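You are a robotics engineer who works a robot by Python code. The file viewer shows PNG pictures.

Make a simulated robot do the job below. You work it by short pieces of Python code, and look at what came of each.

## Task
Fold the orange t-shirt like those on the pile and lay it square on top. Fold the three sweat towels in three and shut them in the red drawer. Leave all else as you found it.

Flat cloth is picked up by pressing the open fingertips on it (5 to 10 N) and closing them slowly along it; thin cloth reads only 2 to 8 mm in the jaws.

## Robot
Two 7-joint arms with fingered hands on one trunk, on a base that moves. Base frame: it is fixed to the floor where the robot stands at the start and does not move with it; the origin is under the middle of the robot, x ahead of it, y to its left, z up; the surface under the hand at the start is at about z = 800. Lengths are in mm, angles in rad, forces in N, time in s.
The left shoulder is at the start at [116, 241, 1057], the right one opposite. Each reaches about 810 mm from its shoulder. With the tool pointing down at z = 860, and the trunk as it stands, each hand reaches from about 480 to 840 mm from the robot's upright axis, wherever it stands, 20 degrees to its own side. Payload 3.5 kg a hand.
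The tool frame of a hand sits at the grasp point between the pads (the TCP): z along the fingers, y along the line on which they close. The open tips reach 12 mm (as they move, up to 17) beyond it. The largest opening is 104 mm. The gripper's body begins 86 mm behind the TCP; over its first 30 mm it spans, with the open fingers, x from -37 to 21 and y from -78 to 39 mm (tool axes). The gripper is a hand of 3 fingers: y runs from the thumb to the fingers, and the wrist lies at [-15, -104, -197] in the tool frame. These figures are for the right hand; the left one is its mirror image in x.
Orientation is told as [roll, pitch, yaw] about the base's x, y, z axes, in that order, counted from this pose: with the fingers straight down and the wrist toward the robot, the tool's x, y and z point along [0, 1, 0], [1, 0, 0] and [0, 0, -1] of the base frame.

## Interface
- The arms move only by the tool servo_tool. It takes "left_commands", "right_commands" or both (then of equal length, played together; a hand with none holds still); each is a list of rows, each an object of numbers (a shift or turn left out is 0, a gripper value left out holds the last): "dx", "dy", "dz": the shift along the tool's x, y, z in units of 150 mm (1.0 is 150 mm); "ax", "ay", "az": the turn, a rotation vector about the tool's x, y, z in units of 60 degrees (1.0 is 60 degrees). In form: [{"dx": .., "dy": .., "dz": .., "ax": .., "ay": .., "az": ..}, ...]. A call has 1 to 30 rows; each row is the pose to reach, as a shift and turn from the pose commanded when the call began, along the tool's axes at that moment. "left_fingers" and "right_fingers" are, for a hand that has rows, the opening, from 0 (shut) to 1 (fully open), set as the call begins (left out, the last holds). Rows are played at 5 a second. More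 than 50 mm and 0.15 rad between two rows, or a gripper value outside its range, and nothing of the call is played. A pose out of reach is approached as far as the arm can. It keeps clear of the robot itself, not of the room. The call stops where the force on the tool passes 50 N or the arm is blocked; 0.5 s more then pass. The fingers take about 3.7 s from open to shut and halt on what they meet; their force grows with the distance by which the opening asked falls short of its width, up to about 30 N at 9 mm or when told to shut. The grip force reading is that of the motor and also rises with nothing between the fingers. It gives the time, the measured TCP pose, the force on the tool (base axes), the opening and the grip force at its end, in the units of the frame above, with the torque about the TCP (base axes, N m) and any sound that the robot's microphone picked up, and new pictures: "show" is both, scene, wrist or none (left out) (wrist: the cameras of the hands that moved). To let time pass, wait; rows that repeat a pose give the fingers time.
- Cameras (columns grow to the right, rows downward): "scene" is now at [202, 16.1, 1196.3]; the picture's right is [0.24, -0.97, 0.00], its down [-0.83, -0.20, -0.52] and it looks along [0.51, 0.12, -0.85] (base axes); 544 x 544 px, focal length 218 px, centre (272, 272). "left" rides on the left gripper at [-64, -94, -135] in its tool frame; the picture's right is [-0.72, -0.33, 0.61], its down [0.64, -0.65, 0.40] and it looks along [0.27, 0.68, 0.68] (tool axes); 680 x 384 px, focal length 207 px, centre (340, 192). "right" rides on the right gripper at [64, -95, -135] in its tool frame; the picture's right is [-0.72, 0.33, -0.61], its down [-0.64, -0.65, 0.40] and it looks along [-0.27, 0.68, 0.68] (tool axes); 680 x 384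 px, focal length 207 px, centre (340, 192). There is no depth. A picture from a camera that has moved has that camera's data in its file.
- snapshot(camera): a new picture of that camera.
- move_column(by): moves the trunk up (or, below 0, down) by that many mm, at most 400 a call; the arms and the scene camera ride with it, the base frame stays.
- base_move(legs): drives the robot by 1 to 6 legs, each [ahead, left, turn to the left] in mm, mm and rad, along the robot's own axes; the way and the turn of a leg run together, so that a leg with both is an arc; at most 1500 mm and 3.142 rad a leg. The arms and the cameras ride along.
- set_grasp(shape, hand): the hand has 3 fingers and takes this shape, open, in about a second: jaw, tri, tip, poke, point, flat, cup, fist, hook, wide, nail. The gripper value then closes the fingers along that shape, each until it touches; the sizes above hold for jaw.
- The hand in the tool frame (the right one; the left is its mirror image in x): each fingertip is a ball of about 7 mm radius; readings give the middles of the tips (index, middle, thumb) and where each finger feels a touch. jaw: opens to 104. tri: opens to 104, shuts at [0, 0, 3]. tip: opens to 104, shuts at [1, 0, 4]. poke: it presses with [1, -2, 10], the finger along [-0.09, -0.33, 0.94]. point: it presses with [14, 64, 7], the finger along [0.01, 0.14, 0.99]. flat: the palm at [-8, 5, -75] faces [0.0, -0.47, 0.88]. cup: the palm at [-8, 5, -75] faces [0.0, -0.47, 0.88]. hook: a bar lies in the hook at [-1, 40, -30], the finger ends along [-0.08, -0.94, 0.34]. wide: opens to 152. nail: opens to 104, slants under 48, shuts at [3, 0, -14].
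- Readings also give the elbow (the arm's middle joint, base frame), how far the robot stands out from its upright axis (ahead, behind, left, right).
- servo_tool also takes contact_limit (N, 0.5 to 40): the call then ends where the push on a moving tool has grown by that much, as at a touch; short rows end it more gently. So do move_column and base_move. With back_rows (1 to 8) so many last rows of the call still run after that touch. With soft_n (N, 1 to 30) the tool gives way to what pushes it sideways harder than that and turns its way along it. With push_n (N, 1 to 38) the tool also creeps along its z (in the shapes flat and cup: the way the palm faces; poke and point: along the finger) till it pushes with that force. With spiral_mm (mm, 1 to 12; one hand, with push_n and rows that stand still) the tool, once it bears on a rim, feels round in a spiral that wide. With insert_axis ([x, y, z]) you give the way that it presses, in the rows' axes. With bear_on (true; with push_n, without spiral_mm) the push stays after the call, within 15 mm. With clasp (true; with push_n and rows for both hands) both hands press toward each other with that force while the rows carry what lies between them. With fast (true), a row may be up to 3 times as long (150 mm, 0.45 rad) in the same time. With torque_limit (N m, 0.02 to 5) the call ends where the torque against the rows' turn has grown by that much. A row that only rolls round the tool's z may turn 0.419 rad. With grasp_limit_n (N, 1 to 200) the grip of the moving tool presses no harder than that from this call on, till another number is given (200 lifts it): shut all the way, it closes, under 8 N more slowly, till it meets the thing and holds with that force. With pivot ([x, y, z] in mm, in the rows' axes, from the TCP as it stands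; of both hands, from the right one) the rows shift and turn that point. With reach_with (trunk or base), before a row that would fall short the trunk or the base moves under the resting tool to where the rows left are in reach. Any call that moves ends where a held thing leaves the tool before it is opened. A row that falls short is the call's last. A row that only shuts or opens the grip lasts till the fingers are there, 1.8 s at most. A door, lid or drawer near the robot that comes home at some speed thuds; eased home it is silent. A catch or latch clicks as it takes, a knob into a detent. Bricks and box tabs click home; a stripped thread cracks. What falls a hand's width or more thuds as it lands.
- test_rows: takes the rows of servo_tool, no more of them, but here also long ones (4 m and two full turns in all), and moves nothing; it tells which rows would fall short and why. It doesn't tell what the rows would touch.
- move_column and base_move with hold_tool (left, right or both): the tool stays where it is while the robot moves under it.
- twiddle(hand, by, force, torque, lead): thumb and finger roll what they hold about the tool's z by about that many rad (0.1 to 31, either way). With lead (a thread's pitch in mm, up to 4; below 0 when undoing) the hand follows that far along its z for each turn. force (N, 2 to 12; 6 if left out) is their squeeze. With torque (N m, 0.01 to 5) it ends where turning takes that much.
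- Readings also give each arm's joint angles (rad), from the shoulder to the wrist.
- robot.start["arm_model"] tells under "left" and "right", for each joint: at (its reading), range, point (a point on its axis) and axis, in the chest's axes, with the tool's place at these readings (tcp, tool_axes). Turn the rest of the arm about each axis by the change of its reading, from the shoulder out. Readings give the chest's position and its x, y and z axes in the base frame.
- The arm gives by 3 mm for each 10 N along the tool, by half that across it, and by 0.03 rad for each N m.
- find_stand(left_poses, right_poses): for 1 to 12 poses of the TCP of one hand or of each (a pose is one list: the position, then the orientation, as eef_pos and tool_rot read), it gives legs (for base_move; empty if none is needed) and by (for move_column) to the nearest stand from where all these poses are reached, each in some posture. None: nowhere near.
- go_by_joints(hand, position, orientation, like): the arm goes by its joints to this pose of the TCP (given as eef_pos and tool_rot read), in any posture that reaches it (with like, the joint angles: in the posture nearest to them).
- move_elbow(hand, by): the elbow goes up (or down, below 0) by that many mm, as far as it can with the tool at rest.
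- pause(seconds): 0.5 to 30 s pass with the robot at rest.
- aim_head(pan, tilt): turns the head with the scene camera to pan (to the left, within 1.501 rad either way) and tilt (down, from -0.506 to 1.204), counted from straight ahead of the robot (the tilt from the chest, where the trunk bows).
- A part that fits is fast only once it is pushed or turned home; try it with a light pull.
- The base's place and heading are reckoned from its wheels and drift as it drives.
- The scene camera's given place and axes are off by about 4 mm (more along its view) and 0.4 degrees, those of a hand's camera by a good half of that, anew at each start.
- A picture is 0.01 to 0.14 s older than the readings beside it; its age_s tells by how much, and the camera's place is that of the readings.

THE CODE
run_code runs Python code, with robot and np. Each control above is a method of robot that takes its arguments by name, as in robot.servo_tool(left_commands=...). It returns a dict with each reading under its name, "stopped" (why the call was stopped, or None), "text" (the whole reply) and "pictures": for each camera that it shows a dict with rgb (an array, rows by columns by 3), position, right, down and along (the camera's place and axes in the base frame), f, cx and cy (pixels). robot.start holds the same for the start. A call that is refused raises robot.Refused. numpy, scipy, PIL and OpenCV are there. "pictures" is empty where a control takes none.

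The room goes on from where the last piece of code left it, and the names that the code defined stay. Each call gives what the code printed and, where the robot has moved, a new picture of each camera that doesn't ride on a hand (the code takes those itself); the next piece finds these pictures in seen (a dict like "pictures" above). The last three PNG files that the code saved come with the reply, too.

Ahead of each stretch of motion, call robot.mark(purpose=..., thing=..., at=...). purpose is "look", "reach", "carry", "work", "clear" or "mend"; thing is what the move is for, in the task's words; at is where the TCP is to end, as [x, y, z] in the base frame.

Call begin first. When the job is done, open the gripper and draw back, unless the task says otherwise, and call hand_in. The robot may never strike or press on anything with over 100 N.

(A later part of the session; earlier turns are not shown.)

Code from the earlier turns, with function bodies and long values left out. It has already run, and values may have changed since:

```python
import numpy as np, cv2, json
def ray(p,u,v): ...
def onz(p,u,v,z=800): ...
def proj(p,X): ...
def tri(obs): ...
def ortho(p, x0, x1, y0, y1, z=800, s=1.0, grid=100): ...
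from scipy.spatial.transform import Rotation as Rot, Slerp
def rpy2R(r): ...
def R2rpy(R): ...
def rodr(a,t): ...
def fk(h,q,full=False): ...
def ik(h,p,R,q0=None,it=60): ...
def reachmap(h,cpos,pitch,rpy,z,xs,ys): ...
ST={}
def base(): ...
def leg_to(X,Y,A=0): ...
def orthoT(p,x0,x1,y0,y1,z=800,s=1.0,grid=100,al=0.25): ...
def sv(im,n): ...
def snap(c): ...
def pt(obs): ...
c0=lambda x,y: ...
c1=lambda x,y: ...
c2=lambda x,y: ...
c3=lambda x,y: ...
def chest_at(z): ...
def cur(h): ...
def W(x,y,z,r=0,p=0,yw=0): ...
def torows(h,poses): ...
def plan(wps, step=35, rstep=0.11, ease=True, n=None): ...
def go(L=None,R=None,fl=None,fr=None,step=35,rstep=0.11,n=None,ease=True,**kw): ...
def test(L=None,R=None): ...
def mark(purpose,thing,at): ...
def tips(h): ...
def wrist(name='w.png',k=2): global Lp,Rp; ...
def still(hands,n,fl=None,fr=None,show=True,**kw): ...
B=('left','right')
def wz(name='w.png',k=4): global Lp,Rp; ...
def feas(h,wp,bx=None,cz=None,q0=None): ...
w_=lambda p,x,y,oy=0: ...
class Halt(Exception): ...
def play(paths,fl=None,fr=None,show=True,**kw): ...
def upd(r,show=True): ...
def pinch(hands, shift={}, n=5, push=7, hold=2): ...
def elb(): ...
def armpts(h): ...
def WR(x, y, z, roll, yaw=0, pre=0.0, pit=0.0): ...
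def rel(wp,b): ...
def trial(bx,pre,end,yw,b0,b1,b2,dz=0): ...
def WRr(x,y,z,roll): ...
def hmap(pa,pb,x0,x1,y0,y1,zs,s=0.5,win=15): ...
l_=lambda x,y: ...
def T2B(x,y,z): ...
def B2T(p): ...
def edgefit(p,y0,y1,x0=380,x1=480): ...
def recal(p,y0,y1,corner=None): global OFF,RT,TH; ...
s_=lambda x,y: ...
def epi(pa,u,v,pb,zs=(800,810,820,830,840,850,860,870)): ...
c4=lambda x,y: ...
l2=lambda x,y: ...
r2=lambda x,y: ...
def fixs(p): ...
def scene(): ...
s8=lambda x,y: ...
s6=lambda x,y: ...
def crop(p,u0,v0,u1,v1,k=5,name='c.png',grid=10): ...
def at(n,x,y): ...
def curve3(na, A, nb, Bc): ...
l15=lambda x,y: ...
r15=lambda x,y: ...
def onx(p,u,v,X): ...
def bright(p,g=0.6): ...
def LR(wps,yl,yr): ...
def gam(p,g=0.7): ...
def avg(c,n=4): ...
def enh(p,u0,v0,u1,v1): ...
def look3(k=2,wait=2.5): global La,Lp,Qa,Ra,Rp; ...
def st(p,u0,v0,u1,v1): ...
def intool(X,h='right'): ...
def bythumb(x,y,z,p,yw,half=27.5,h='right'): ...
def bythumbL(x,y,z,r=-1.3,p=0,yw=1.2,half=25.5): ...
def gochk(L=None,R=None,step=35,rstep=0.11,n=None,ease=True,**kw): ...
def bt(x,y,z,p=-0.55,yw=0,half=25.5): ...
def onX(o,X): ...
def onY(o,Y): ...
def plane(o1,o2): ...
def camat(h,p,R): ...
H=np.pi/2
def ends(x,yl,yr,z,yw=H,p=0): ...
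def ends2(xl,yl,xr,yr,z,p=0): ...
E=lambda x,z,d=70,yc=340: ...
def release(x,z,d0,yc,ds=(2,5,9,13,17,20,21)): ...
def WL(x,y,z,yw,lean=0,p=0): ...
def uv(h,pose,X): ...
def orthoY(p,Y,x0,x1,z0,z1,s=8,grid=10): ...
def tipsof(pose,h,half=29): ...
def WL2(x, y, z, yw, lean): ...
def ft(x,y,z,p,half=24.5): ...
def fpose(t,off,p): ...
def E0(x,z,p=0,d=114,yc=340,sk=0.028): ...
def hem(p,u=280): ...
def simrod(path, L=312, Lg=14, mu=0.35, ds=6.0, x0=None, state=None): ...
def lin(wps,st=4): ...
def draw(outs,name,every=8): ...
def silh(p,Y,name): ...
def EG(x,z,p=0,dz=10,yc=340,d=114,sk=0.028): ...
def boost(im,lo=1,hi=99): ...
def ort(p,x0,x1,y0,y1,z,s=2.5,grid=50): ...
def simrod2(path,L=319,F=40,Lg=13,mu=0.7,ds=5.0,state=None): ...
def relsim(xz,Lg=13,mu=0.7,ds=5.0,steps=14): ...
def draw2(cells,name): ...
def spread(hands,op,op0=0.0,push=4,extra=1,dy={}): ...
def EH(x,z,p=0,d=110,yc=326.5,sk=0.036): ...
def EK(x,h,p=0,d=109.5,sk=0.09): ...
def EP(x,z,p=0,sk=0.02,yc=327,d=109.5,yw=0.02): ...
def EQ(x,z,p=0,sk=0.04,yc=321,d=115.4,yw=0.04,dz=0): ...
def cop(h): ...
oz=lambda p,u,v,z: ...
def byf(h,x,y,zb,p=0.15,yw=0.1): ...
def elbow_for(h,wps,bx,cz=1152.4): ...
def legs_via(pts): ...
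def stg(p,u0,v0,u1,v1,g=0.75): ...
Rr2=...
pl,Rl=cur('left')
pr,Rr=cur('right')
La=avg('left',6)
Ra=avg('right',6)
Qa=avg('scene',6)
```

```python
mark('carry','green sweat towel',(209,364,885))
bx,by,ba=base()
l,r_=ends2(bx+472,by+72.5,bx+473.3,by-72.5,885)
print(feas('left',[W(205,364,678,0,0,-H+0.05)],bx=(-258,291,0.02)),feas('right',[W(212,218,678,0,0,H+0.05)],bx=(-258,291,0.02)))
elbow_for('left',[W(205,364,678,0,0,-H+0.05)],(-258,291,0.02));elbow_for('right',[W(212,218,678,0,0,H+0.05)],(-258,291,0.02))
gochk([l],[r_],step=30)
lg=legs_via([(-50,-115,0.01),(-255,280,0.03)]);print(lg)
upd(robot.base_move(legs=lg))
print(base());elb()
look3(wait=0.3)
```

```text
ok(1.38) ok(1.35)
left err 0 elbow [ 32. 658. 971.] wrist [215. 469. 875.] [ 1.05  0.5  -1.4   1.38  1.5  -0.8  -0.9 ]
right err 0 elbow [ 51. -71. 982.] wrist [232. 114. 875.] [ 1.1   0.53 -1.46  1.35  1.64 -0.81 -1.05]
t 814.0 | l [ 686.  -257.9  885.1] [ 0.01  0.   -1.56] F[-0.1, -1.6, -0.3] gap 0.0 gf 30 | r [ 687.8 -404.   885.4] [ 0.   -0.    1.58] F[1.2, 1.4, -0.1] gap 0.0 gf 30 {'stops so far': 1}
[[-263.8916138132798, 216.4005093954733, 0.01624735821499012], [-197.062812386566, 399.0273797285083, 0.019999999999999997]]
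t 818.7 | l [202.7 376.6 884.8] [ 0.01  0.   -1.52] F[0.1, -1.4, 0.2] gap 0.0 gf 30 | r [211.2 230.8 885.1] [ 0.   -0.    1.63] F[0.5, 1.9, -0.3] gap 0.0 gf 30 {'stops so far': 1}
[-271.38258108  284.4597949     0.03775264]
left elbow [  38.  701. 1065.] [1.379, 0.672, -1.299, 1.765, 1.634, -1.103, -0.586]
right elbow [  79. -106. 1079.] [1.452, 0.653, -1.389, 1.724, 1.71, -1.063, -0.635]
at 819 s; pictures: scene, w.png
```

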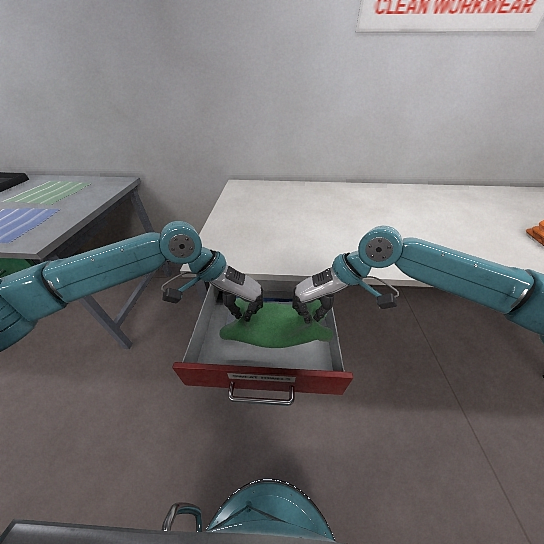

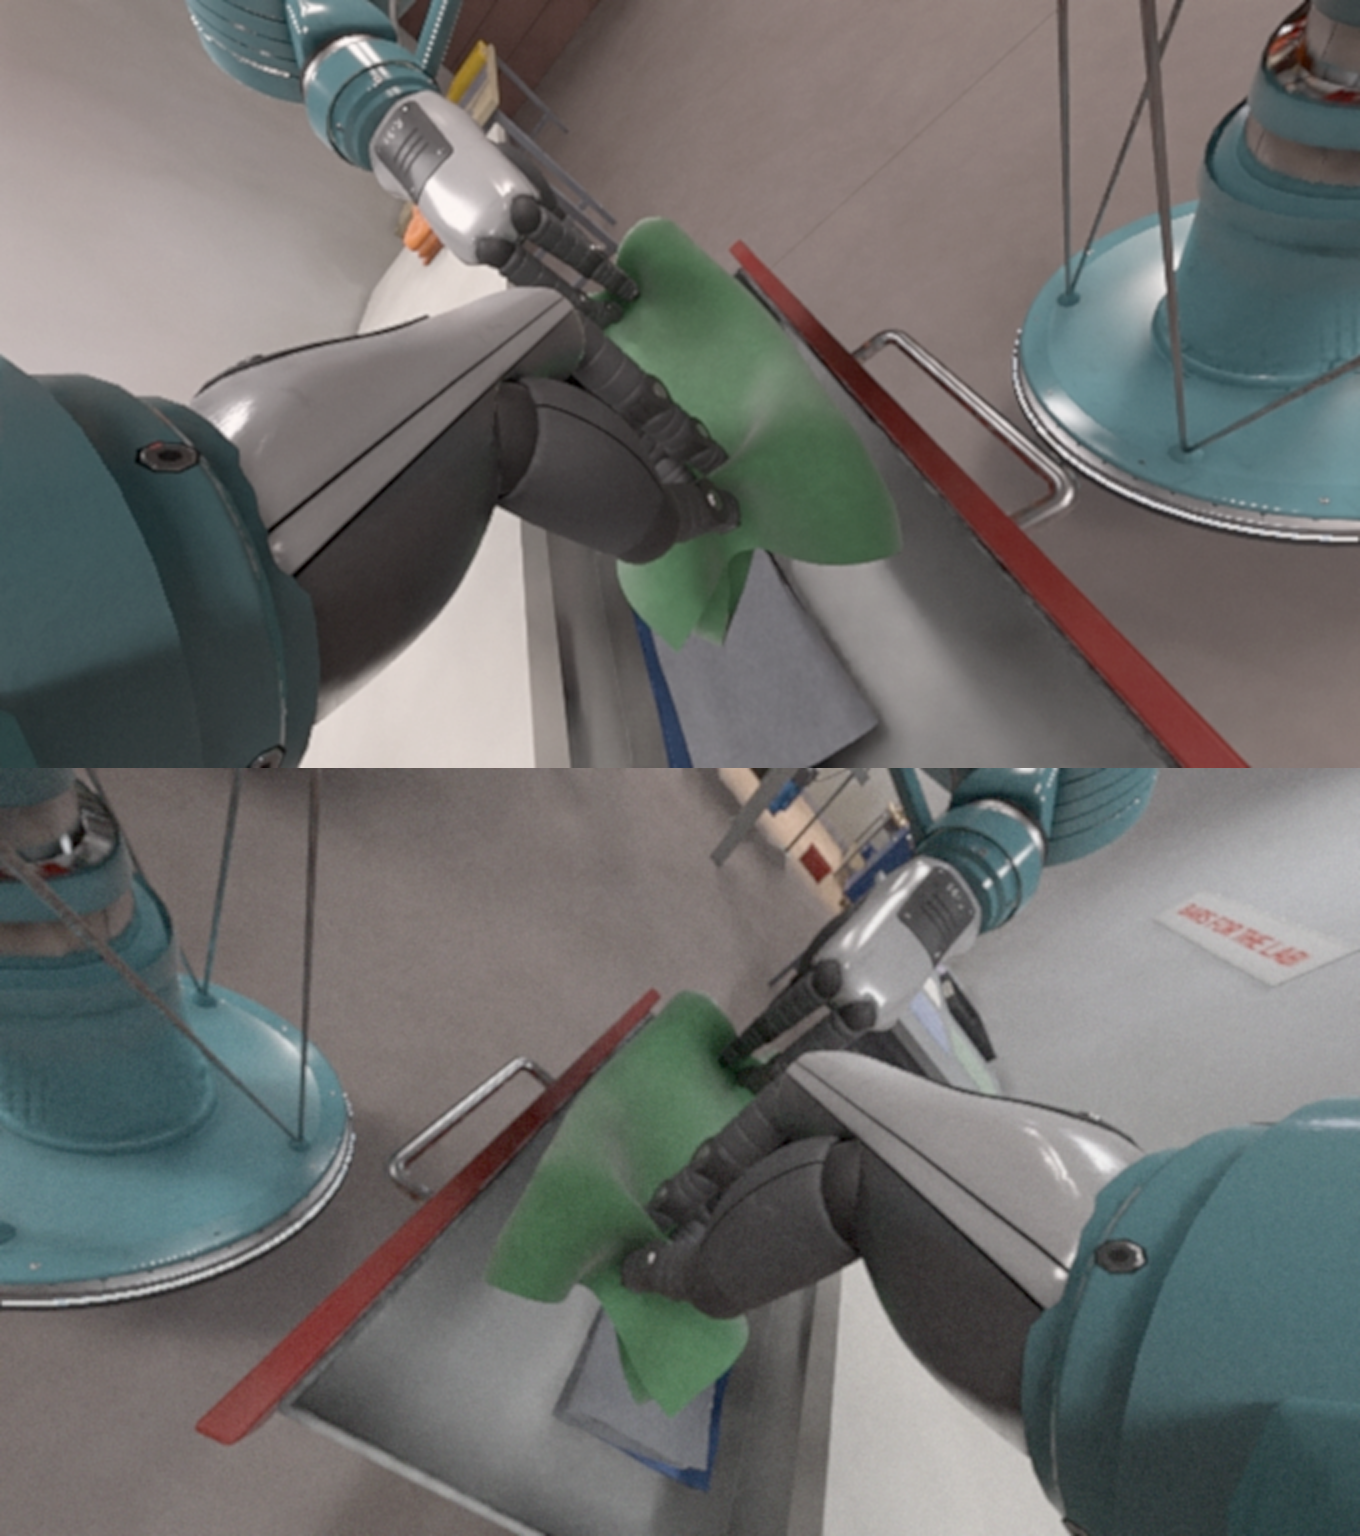

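```python
La=avg('left',6);Ra=avg('right',6);Qa=avg('scene',6)
sv(np.vstack([ort(La,60,340,80,590,655,s=2.2,grid=25),ort(Ra,60,340,80,590,655,s=2.2,grid=25)]),'o.png')
sv(np.vstack([ort(La,60,200,80,590,750,s=2.2,grid=25),ort(Ra,60,200,80,590,750,s=2.2,grid=25),ort(Qa,60,200,80,590,764,s=2.2,grid=25)]),'p.png')
print(B2T(La['position']),B2T(Ra['position']))
```

```text
[ 132.61176151  467.77979151 1020.        ] [ 153.52406148  131.42390006 1019.9       ]
at 819 s; pictures: o.png, p.png
```

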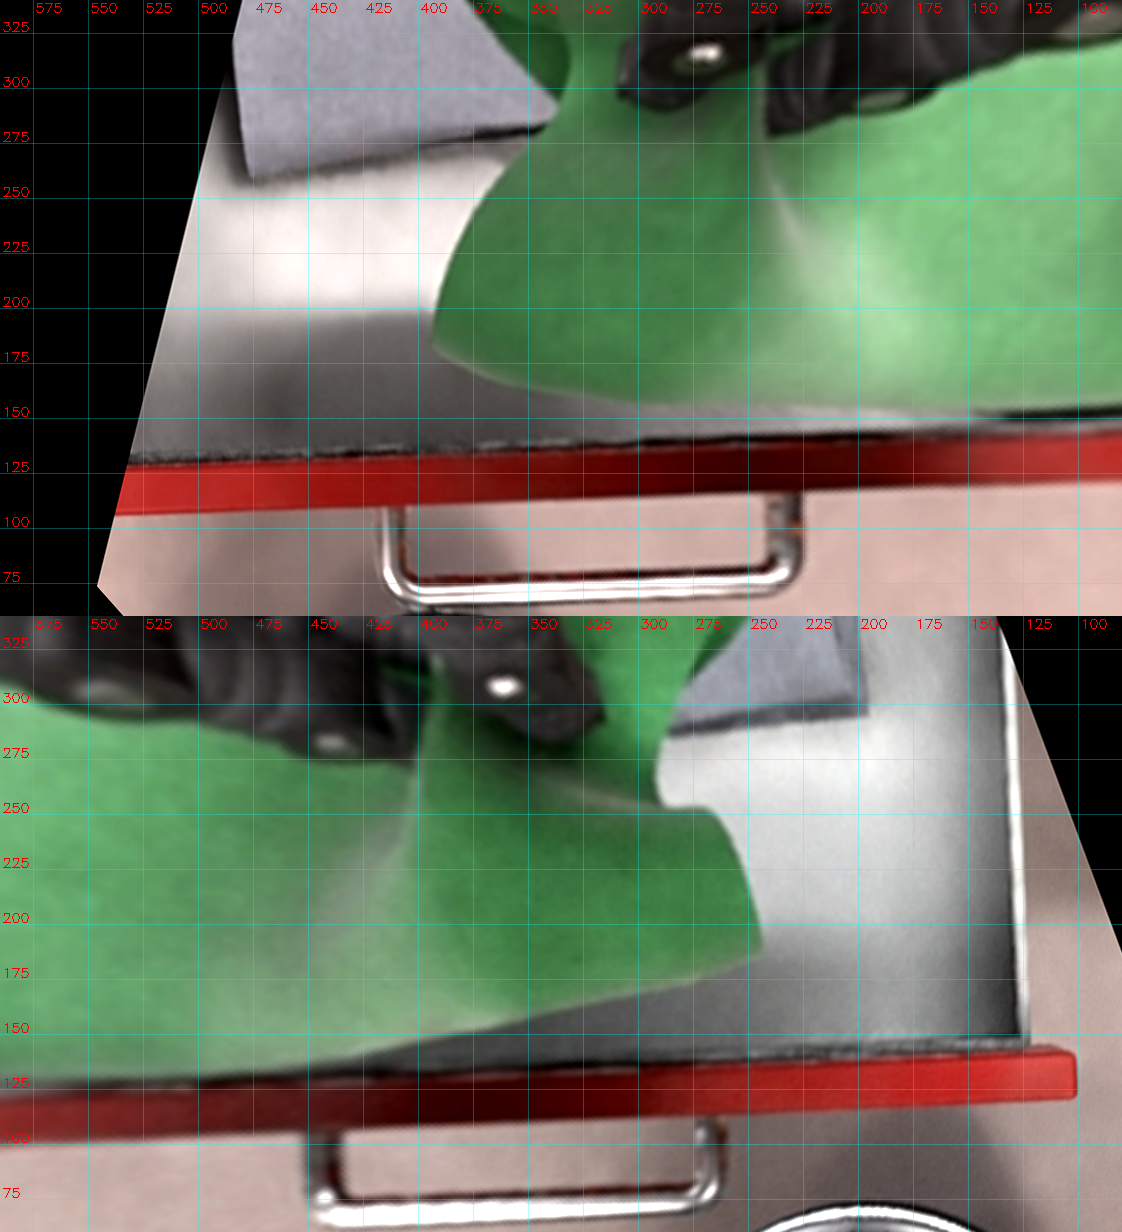

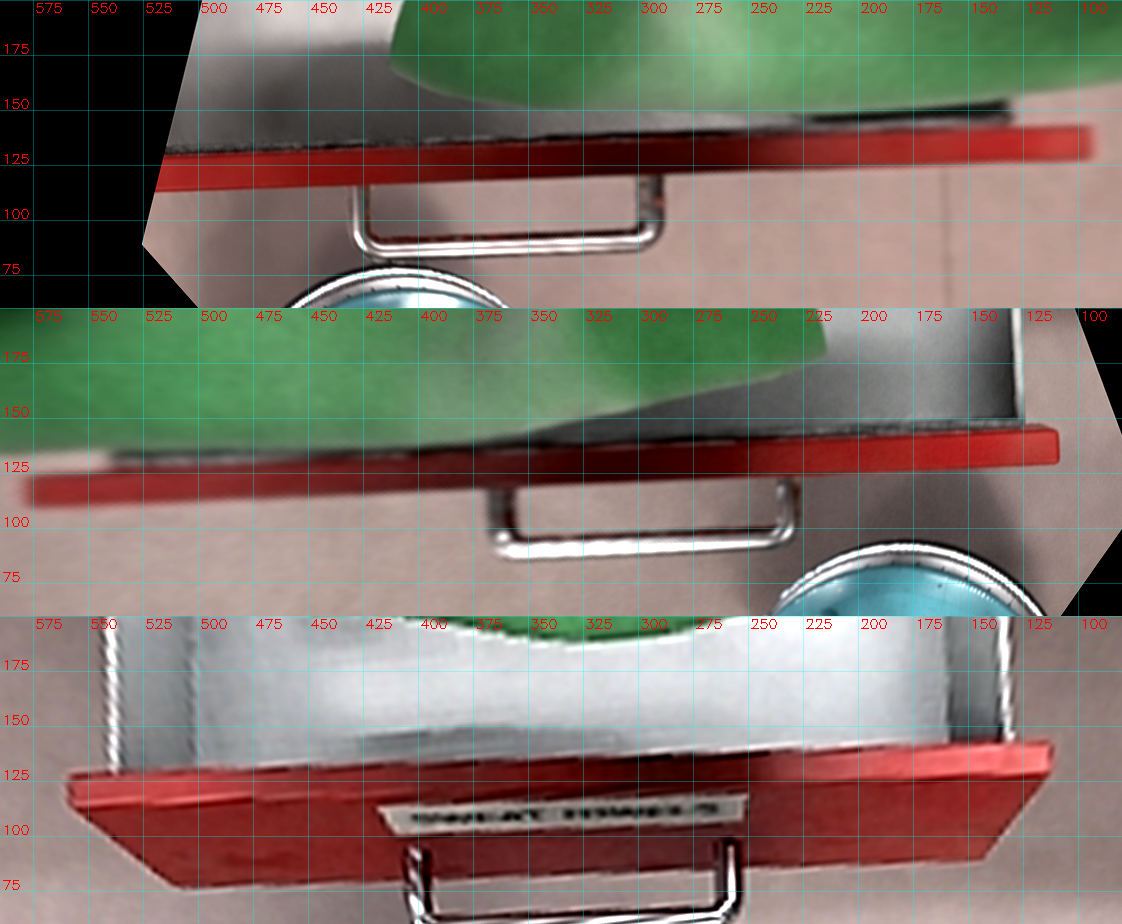

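```python
mark('carry','green sweat towel',(207,367,676))
G=lambda x,z,d=73,yc=295,sk=0.055:ends2(x-d*sk,yc+d,x+d*sk,yc-d,z)
wl=[(218,840),(220,780),(216,735),(212,706)]
gochk([G(x,z,72.5)[0] for x,z in wl],[G(x,z,72.5)[1] for x,z in wl],step=28)
look3(wait=0.3)
```

```text
t 821.5 | l [208.5 367.9 706.6] [ 0.01  0.   -1.52] F[-0.2, -1.8, 0.3] gap 0.0 gf 30 | r [216.1 222.5 706.1] [ 0.   -0.    1.63] F[0.4, 1.8, 0.2] gap 0.0 gf 30 {'stops so far': 1}
at 822 s; pictures: scene, w.png
```

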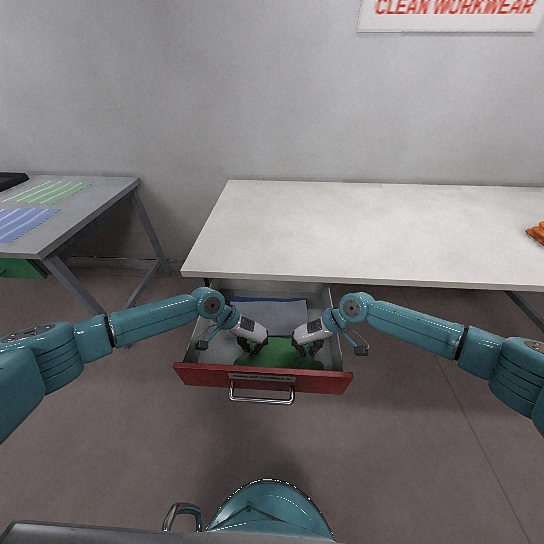

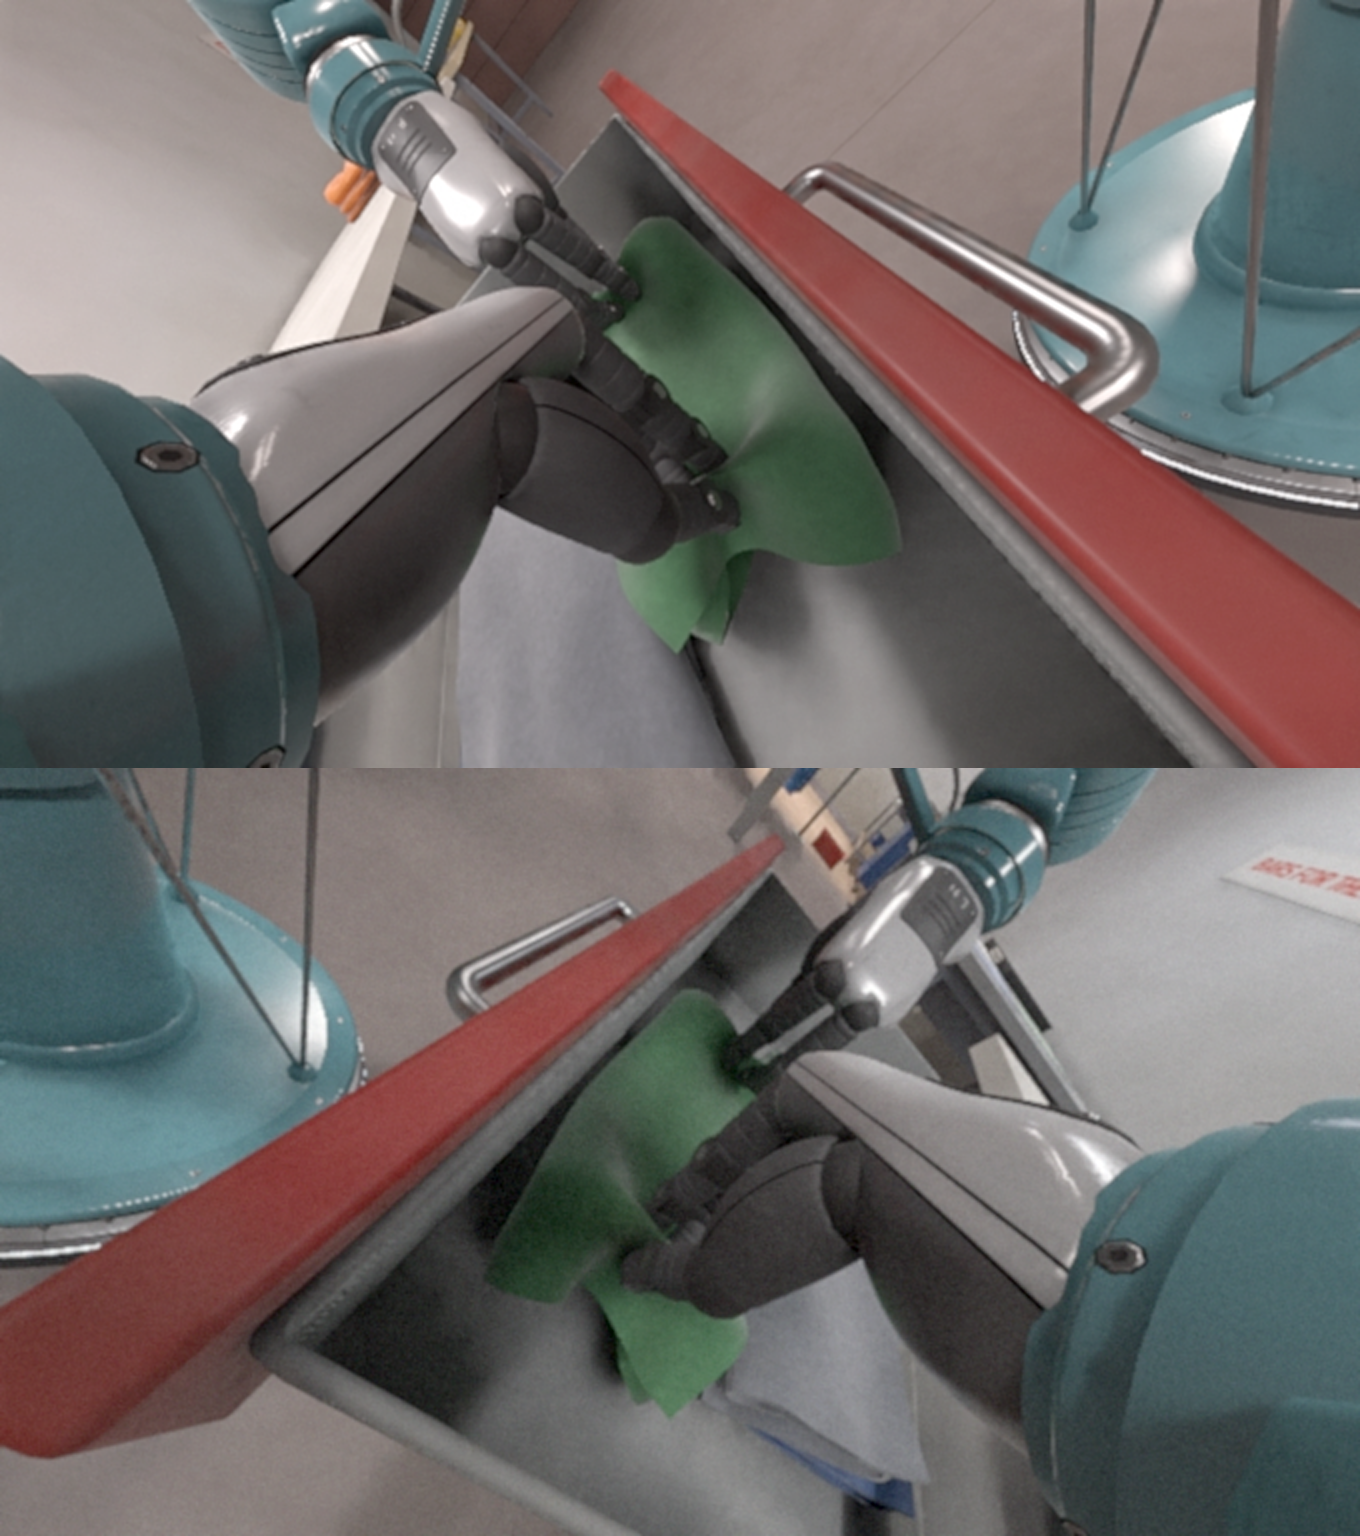

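```python
gochk([G(211,680,72.8)[0]],[G(211,680,72.8)[1]],n=5)
look3(wait=0.3)
```

```text
t 822.9 | l [206.8 367.6 680.4] [-0.   -0.   -1.51] F[0.1, -1.6, 2.2] gap 0.0 gf 30 | r [215.5 222.3 681.3] [-0.01  0.01  1.62] F[0.1, 1.6, 2.1] gap 0.0 gf 30 {'stops so far': 1}
at 823 s; pictures: scene, w.png
```

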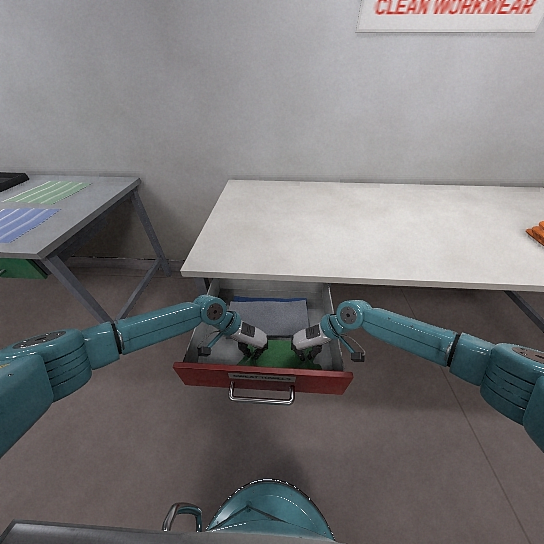

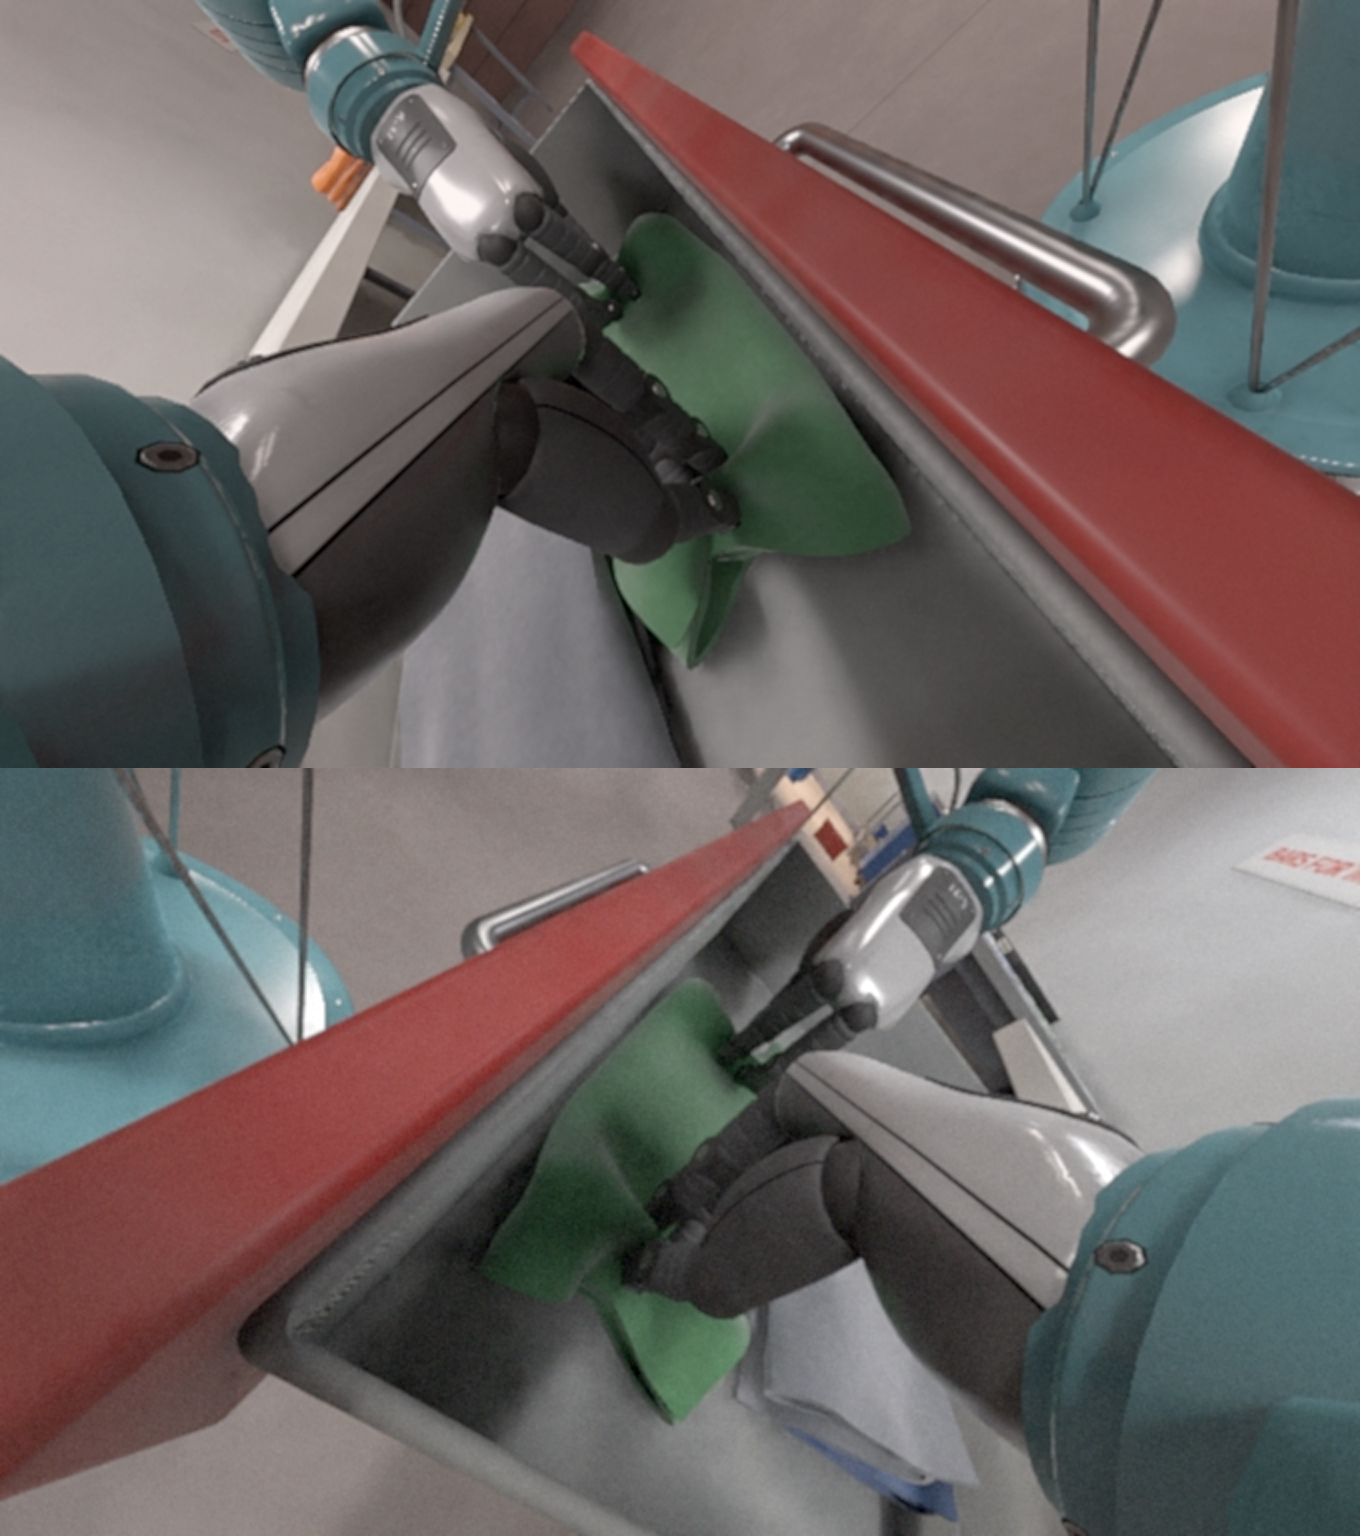

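```python
mark('work','lay the green sweat towel flat',(206,392,676))
P={}
for h in B:
    p,R=cur(h);u=-R[:,1].copy();u[2]=0;u/=np.linalg.norm(u)
    P[h]=[(p+u*s,R) for s in (0.5,2.5,5.5,9,12.5,16,19,22,24,25)]
try: play(P,fl=0.43,fr=0.43,push_n=4)
except Halt as e: print('halt',e)
print(tips('left').round(1));print(tips('right').round(1))
look3(wait=0.3)
```

```text
t 826.3 | l [204.6 391.6 675.9] [-0.   -0.   -1.51] F[-0.1, -3.1, 3.3] gap 35.9 gf 1 | r [216.4 198.5 676.8] [-0.    0.    1.62] F[0.6, 3.2, 2.4] gap 41.9 gf 0 {'stops so far': 1}
[[200.8 366.7 671.6]
 [216.5 366.5 672.1]
 [202.7 414.4 674.2]]
[[208.9 228.6 671.7]
 [225.9 228.  672.1]
 [218.3 168.  673.8]]
at 826 s; pictures: scene, w.png
```

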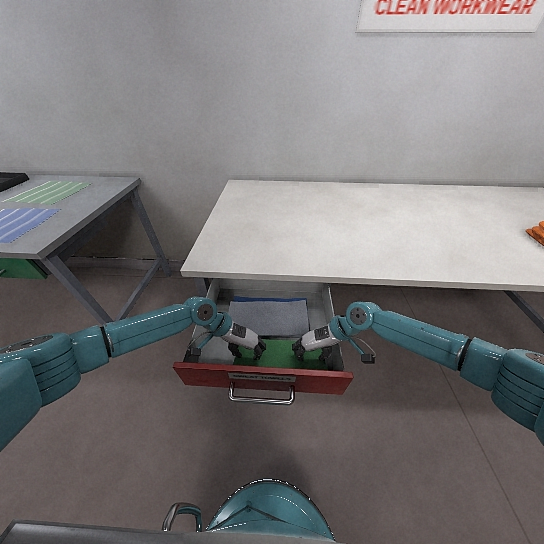

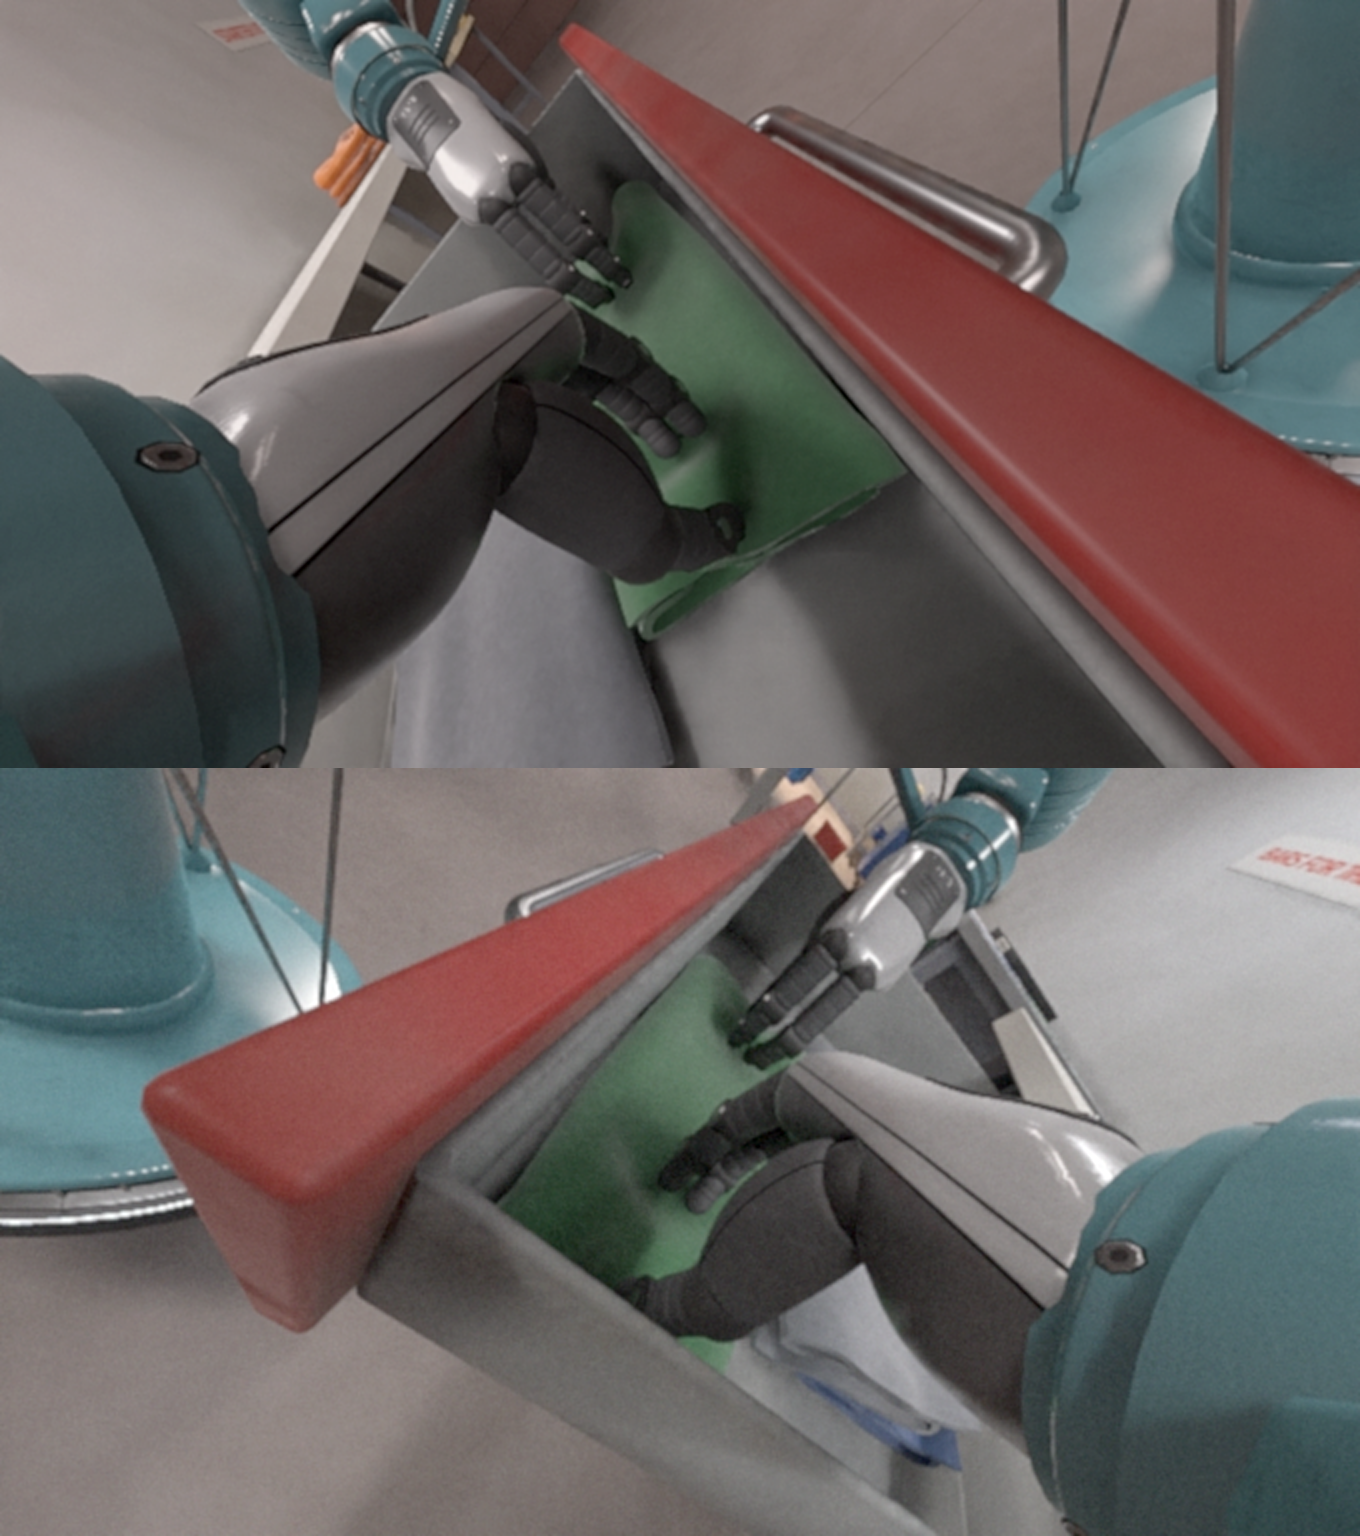

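```python
mark('clear','green sweat towel',(215,392,815))
P={}
for h in B:
    p,R=cur(h);u=R[:,1].copy();u[2]=0;u/=np.linalg.norm(u)
    P[h]=[(p+u*s+np.array([dx,0,dz]),R) for s,dx,dz in [(1,0,3),(2,0,8),(2,0,18),(2,2,38),(2,5,68),(2,8,100),(2,10,126),(2,11,139)]]
try: play(P)
except Halt as e: print('halt',e)
look3(wait=0.5)
```

```text
t 828.4 | l [216.3 390.4 814. ] [-0.    0.   -1.51] F[0.4, -0.2, -0.2] gap 45.1 gf 0 | r [227.4 199.2 813.9] [-0.01  0.01  1.62] F[0.3, 0.4, -0.2] gap 43.9 gf 0 {'stops so far': 1}
at 828 s; pictures: scene, w.png
```

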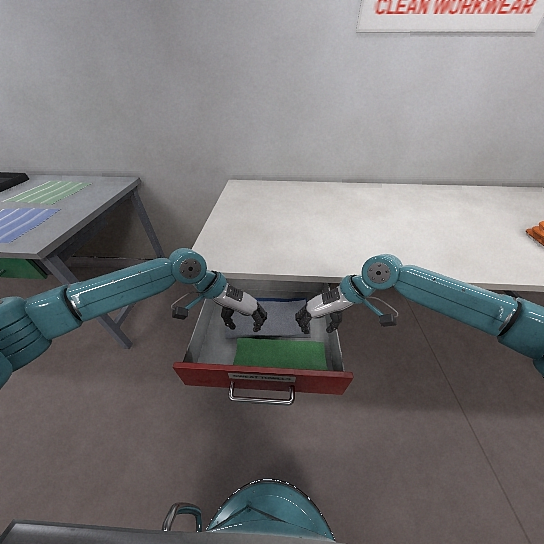

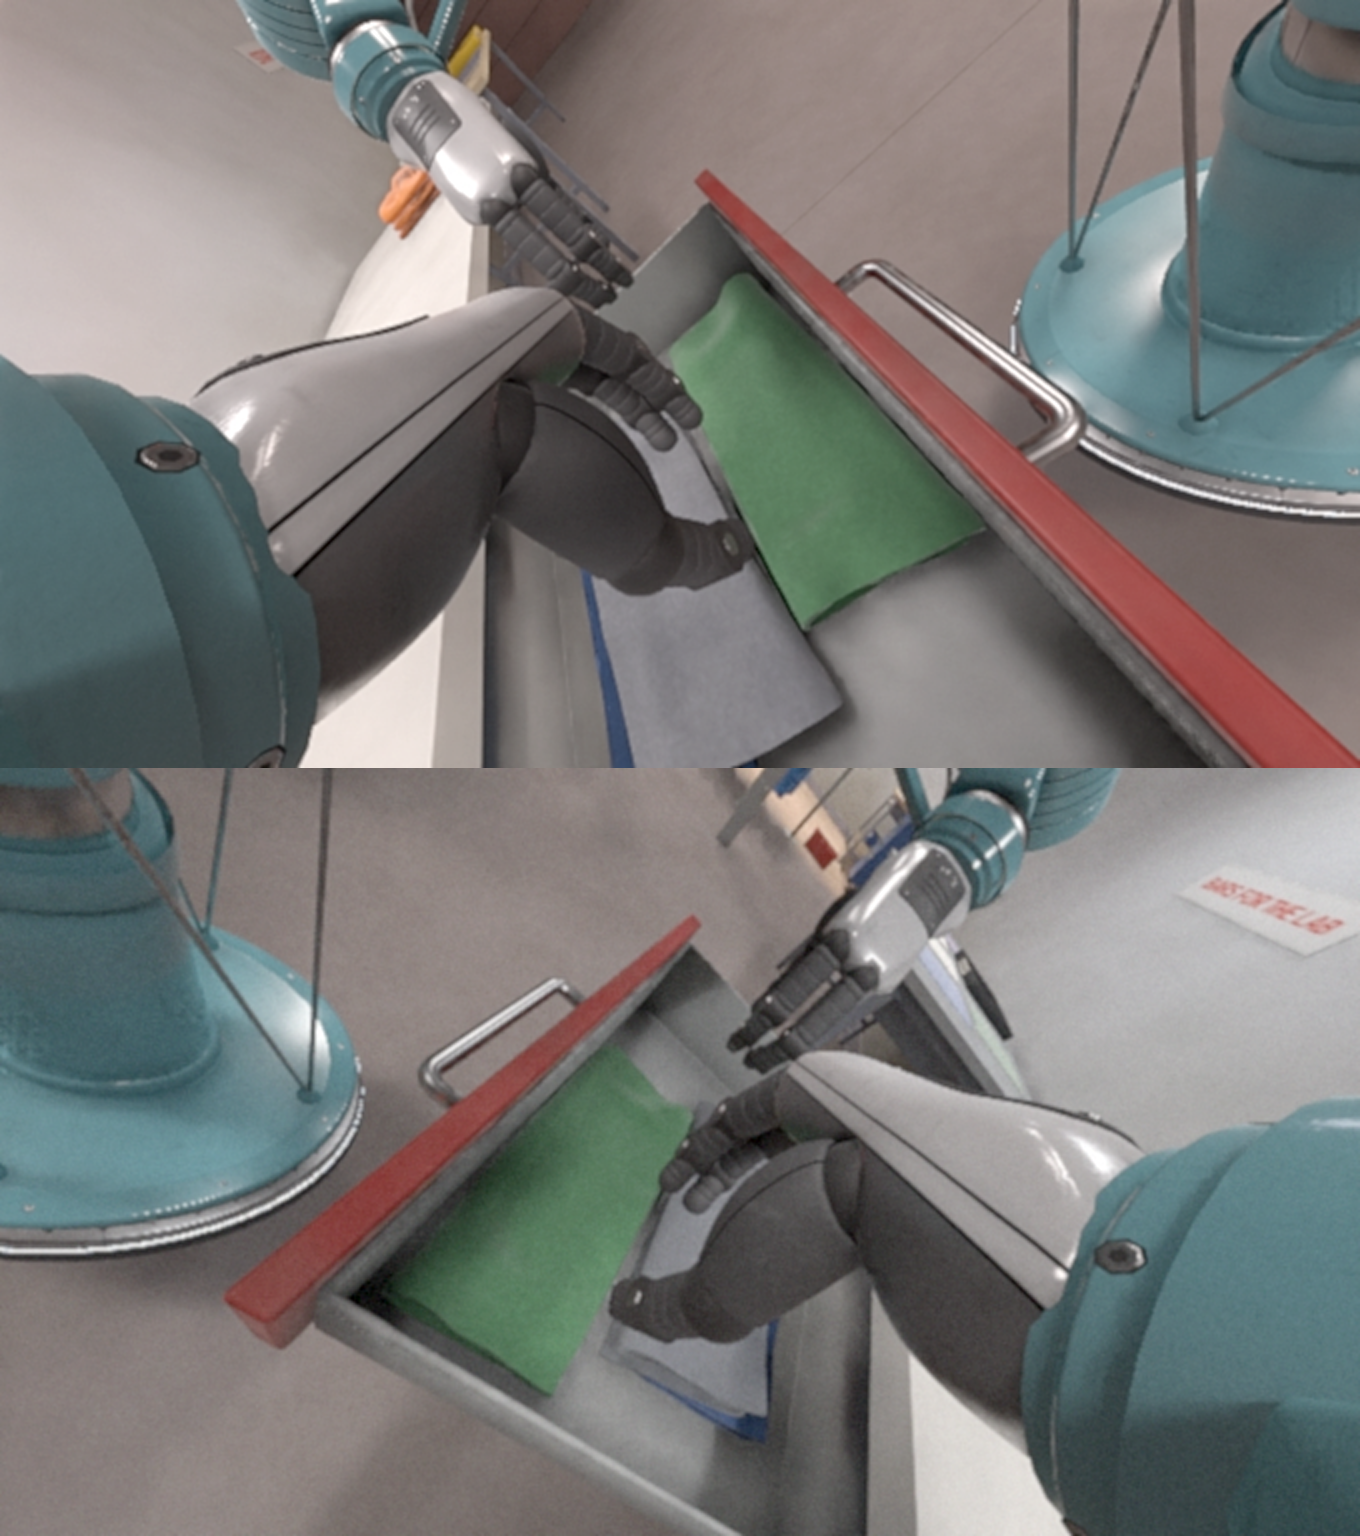

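```python
La=avg('left',8);Ra=avg('right',8);Qa=avg('scene',8)
sv(np.vstack([ort(La,110,330,110,500,668,s=2.6),ort(Ra,110,330,110,500,668,s=2.6)]),'o.png')
crop(stg(Ra,180,225,310,325,0.7),180,225,310,325,k=9,name='c.png')
crop(stg(La,385,230,505,330,0.8),385,230,505,330,k=9,name='d.png')
```

```text
at 828 s; pictures: o.png, c.png, d.png
```

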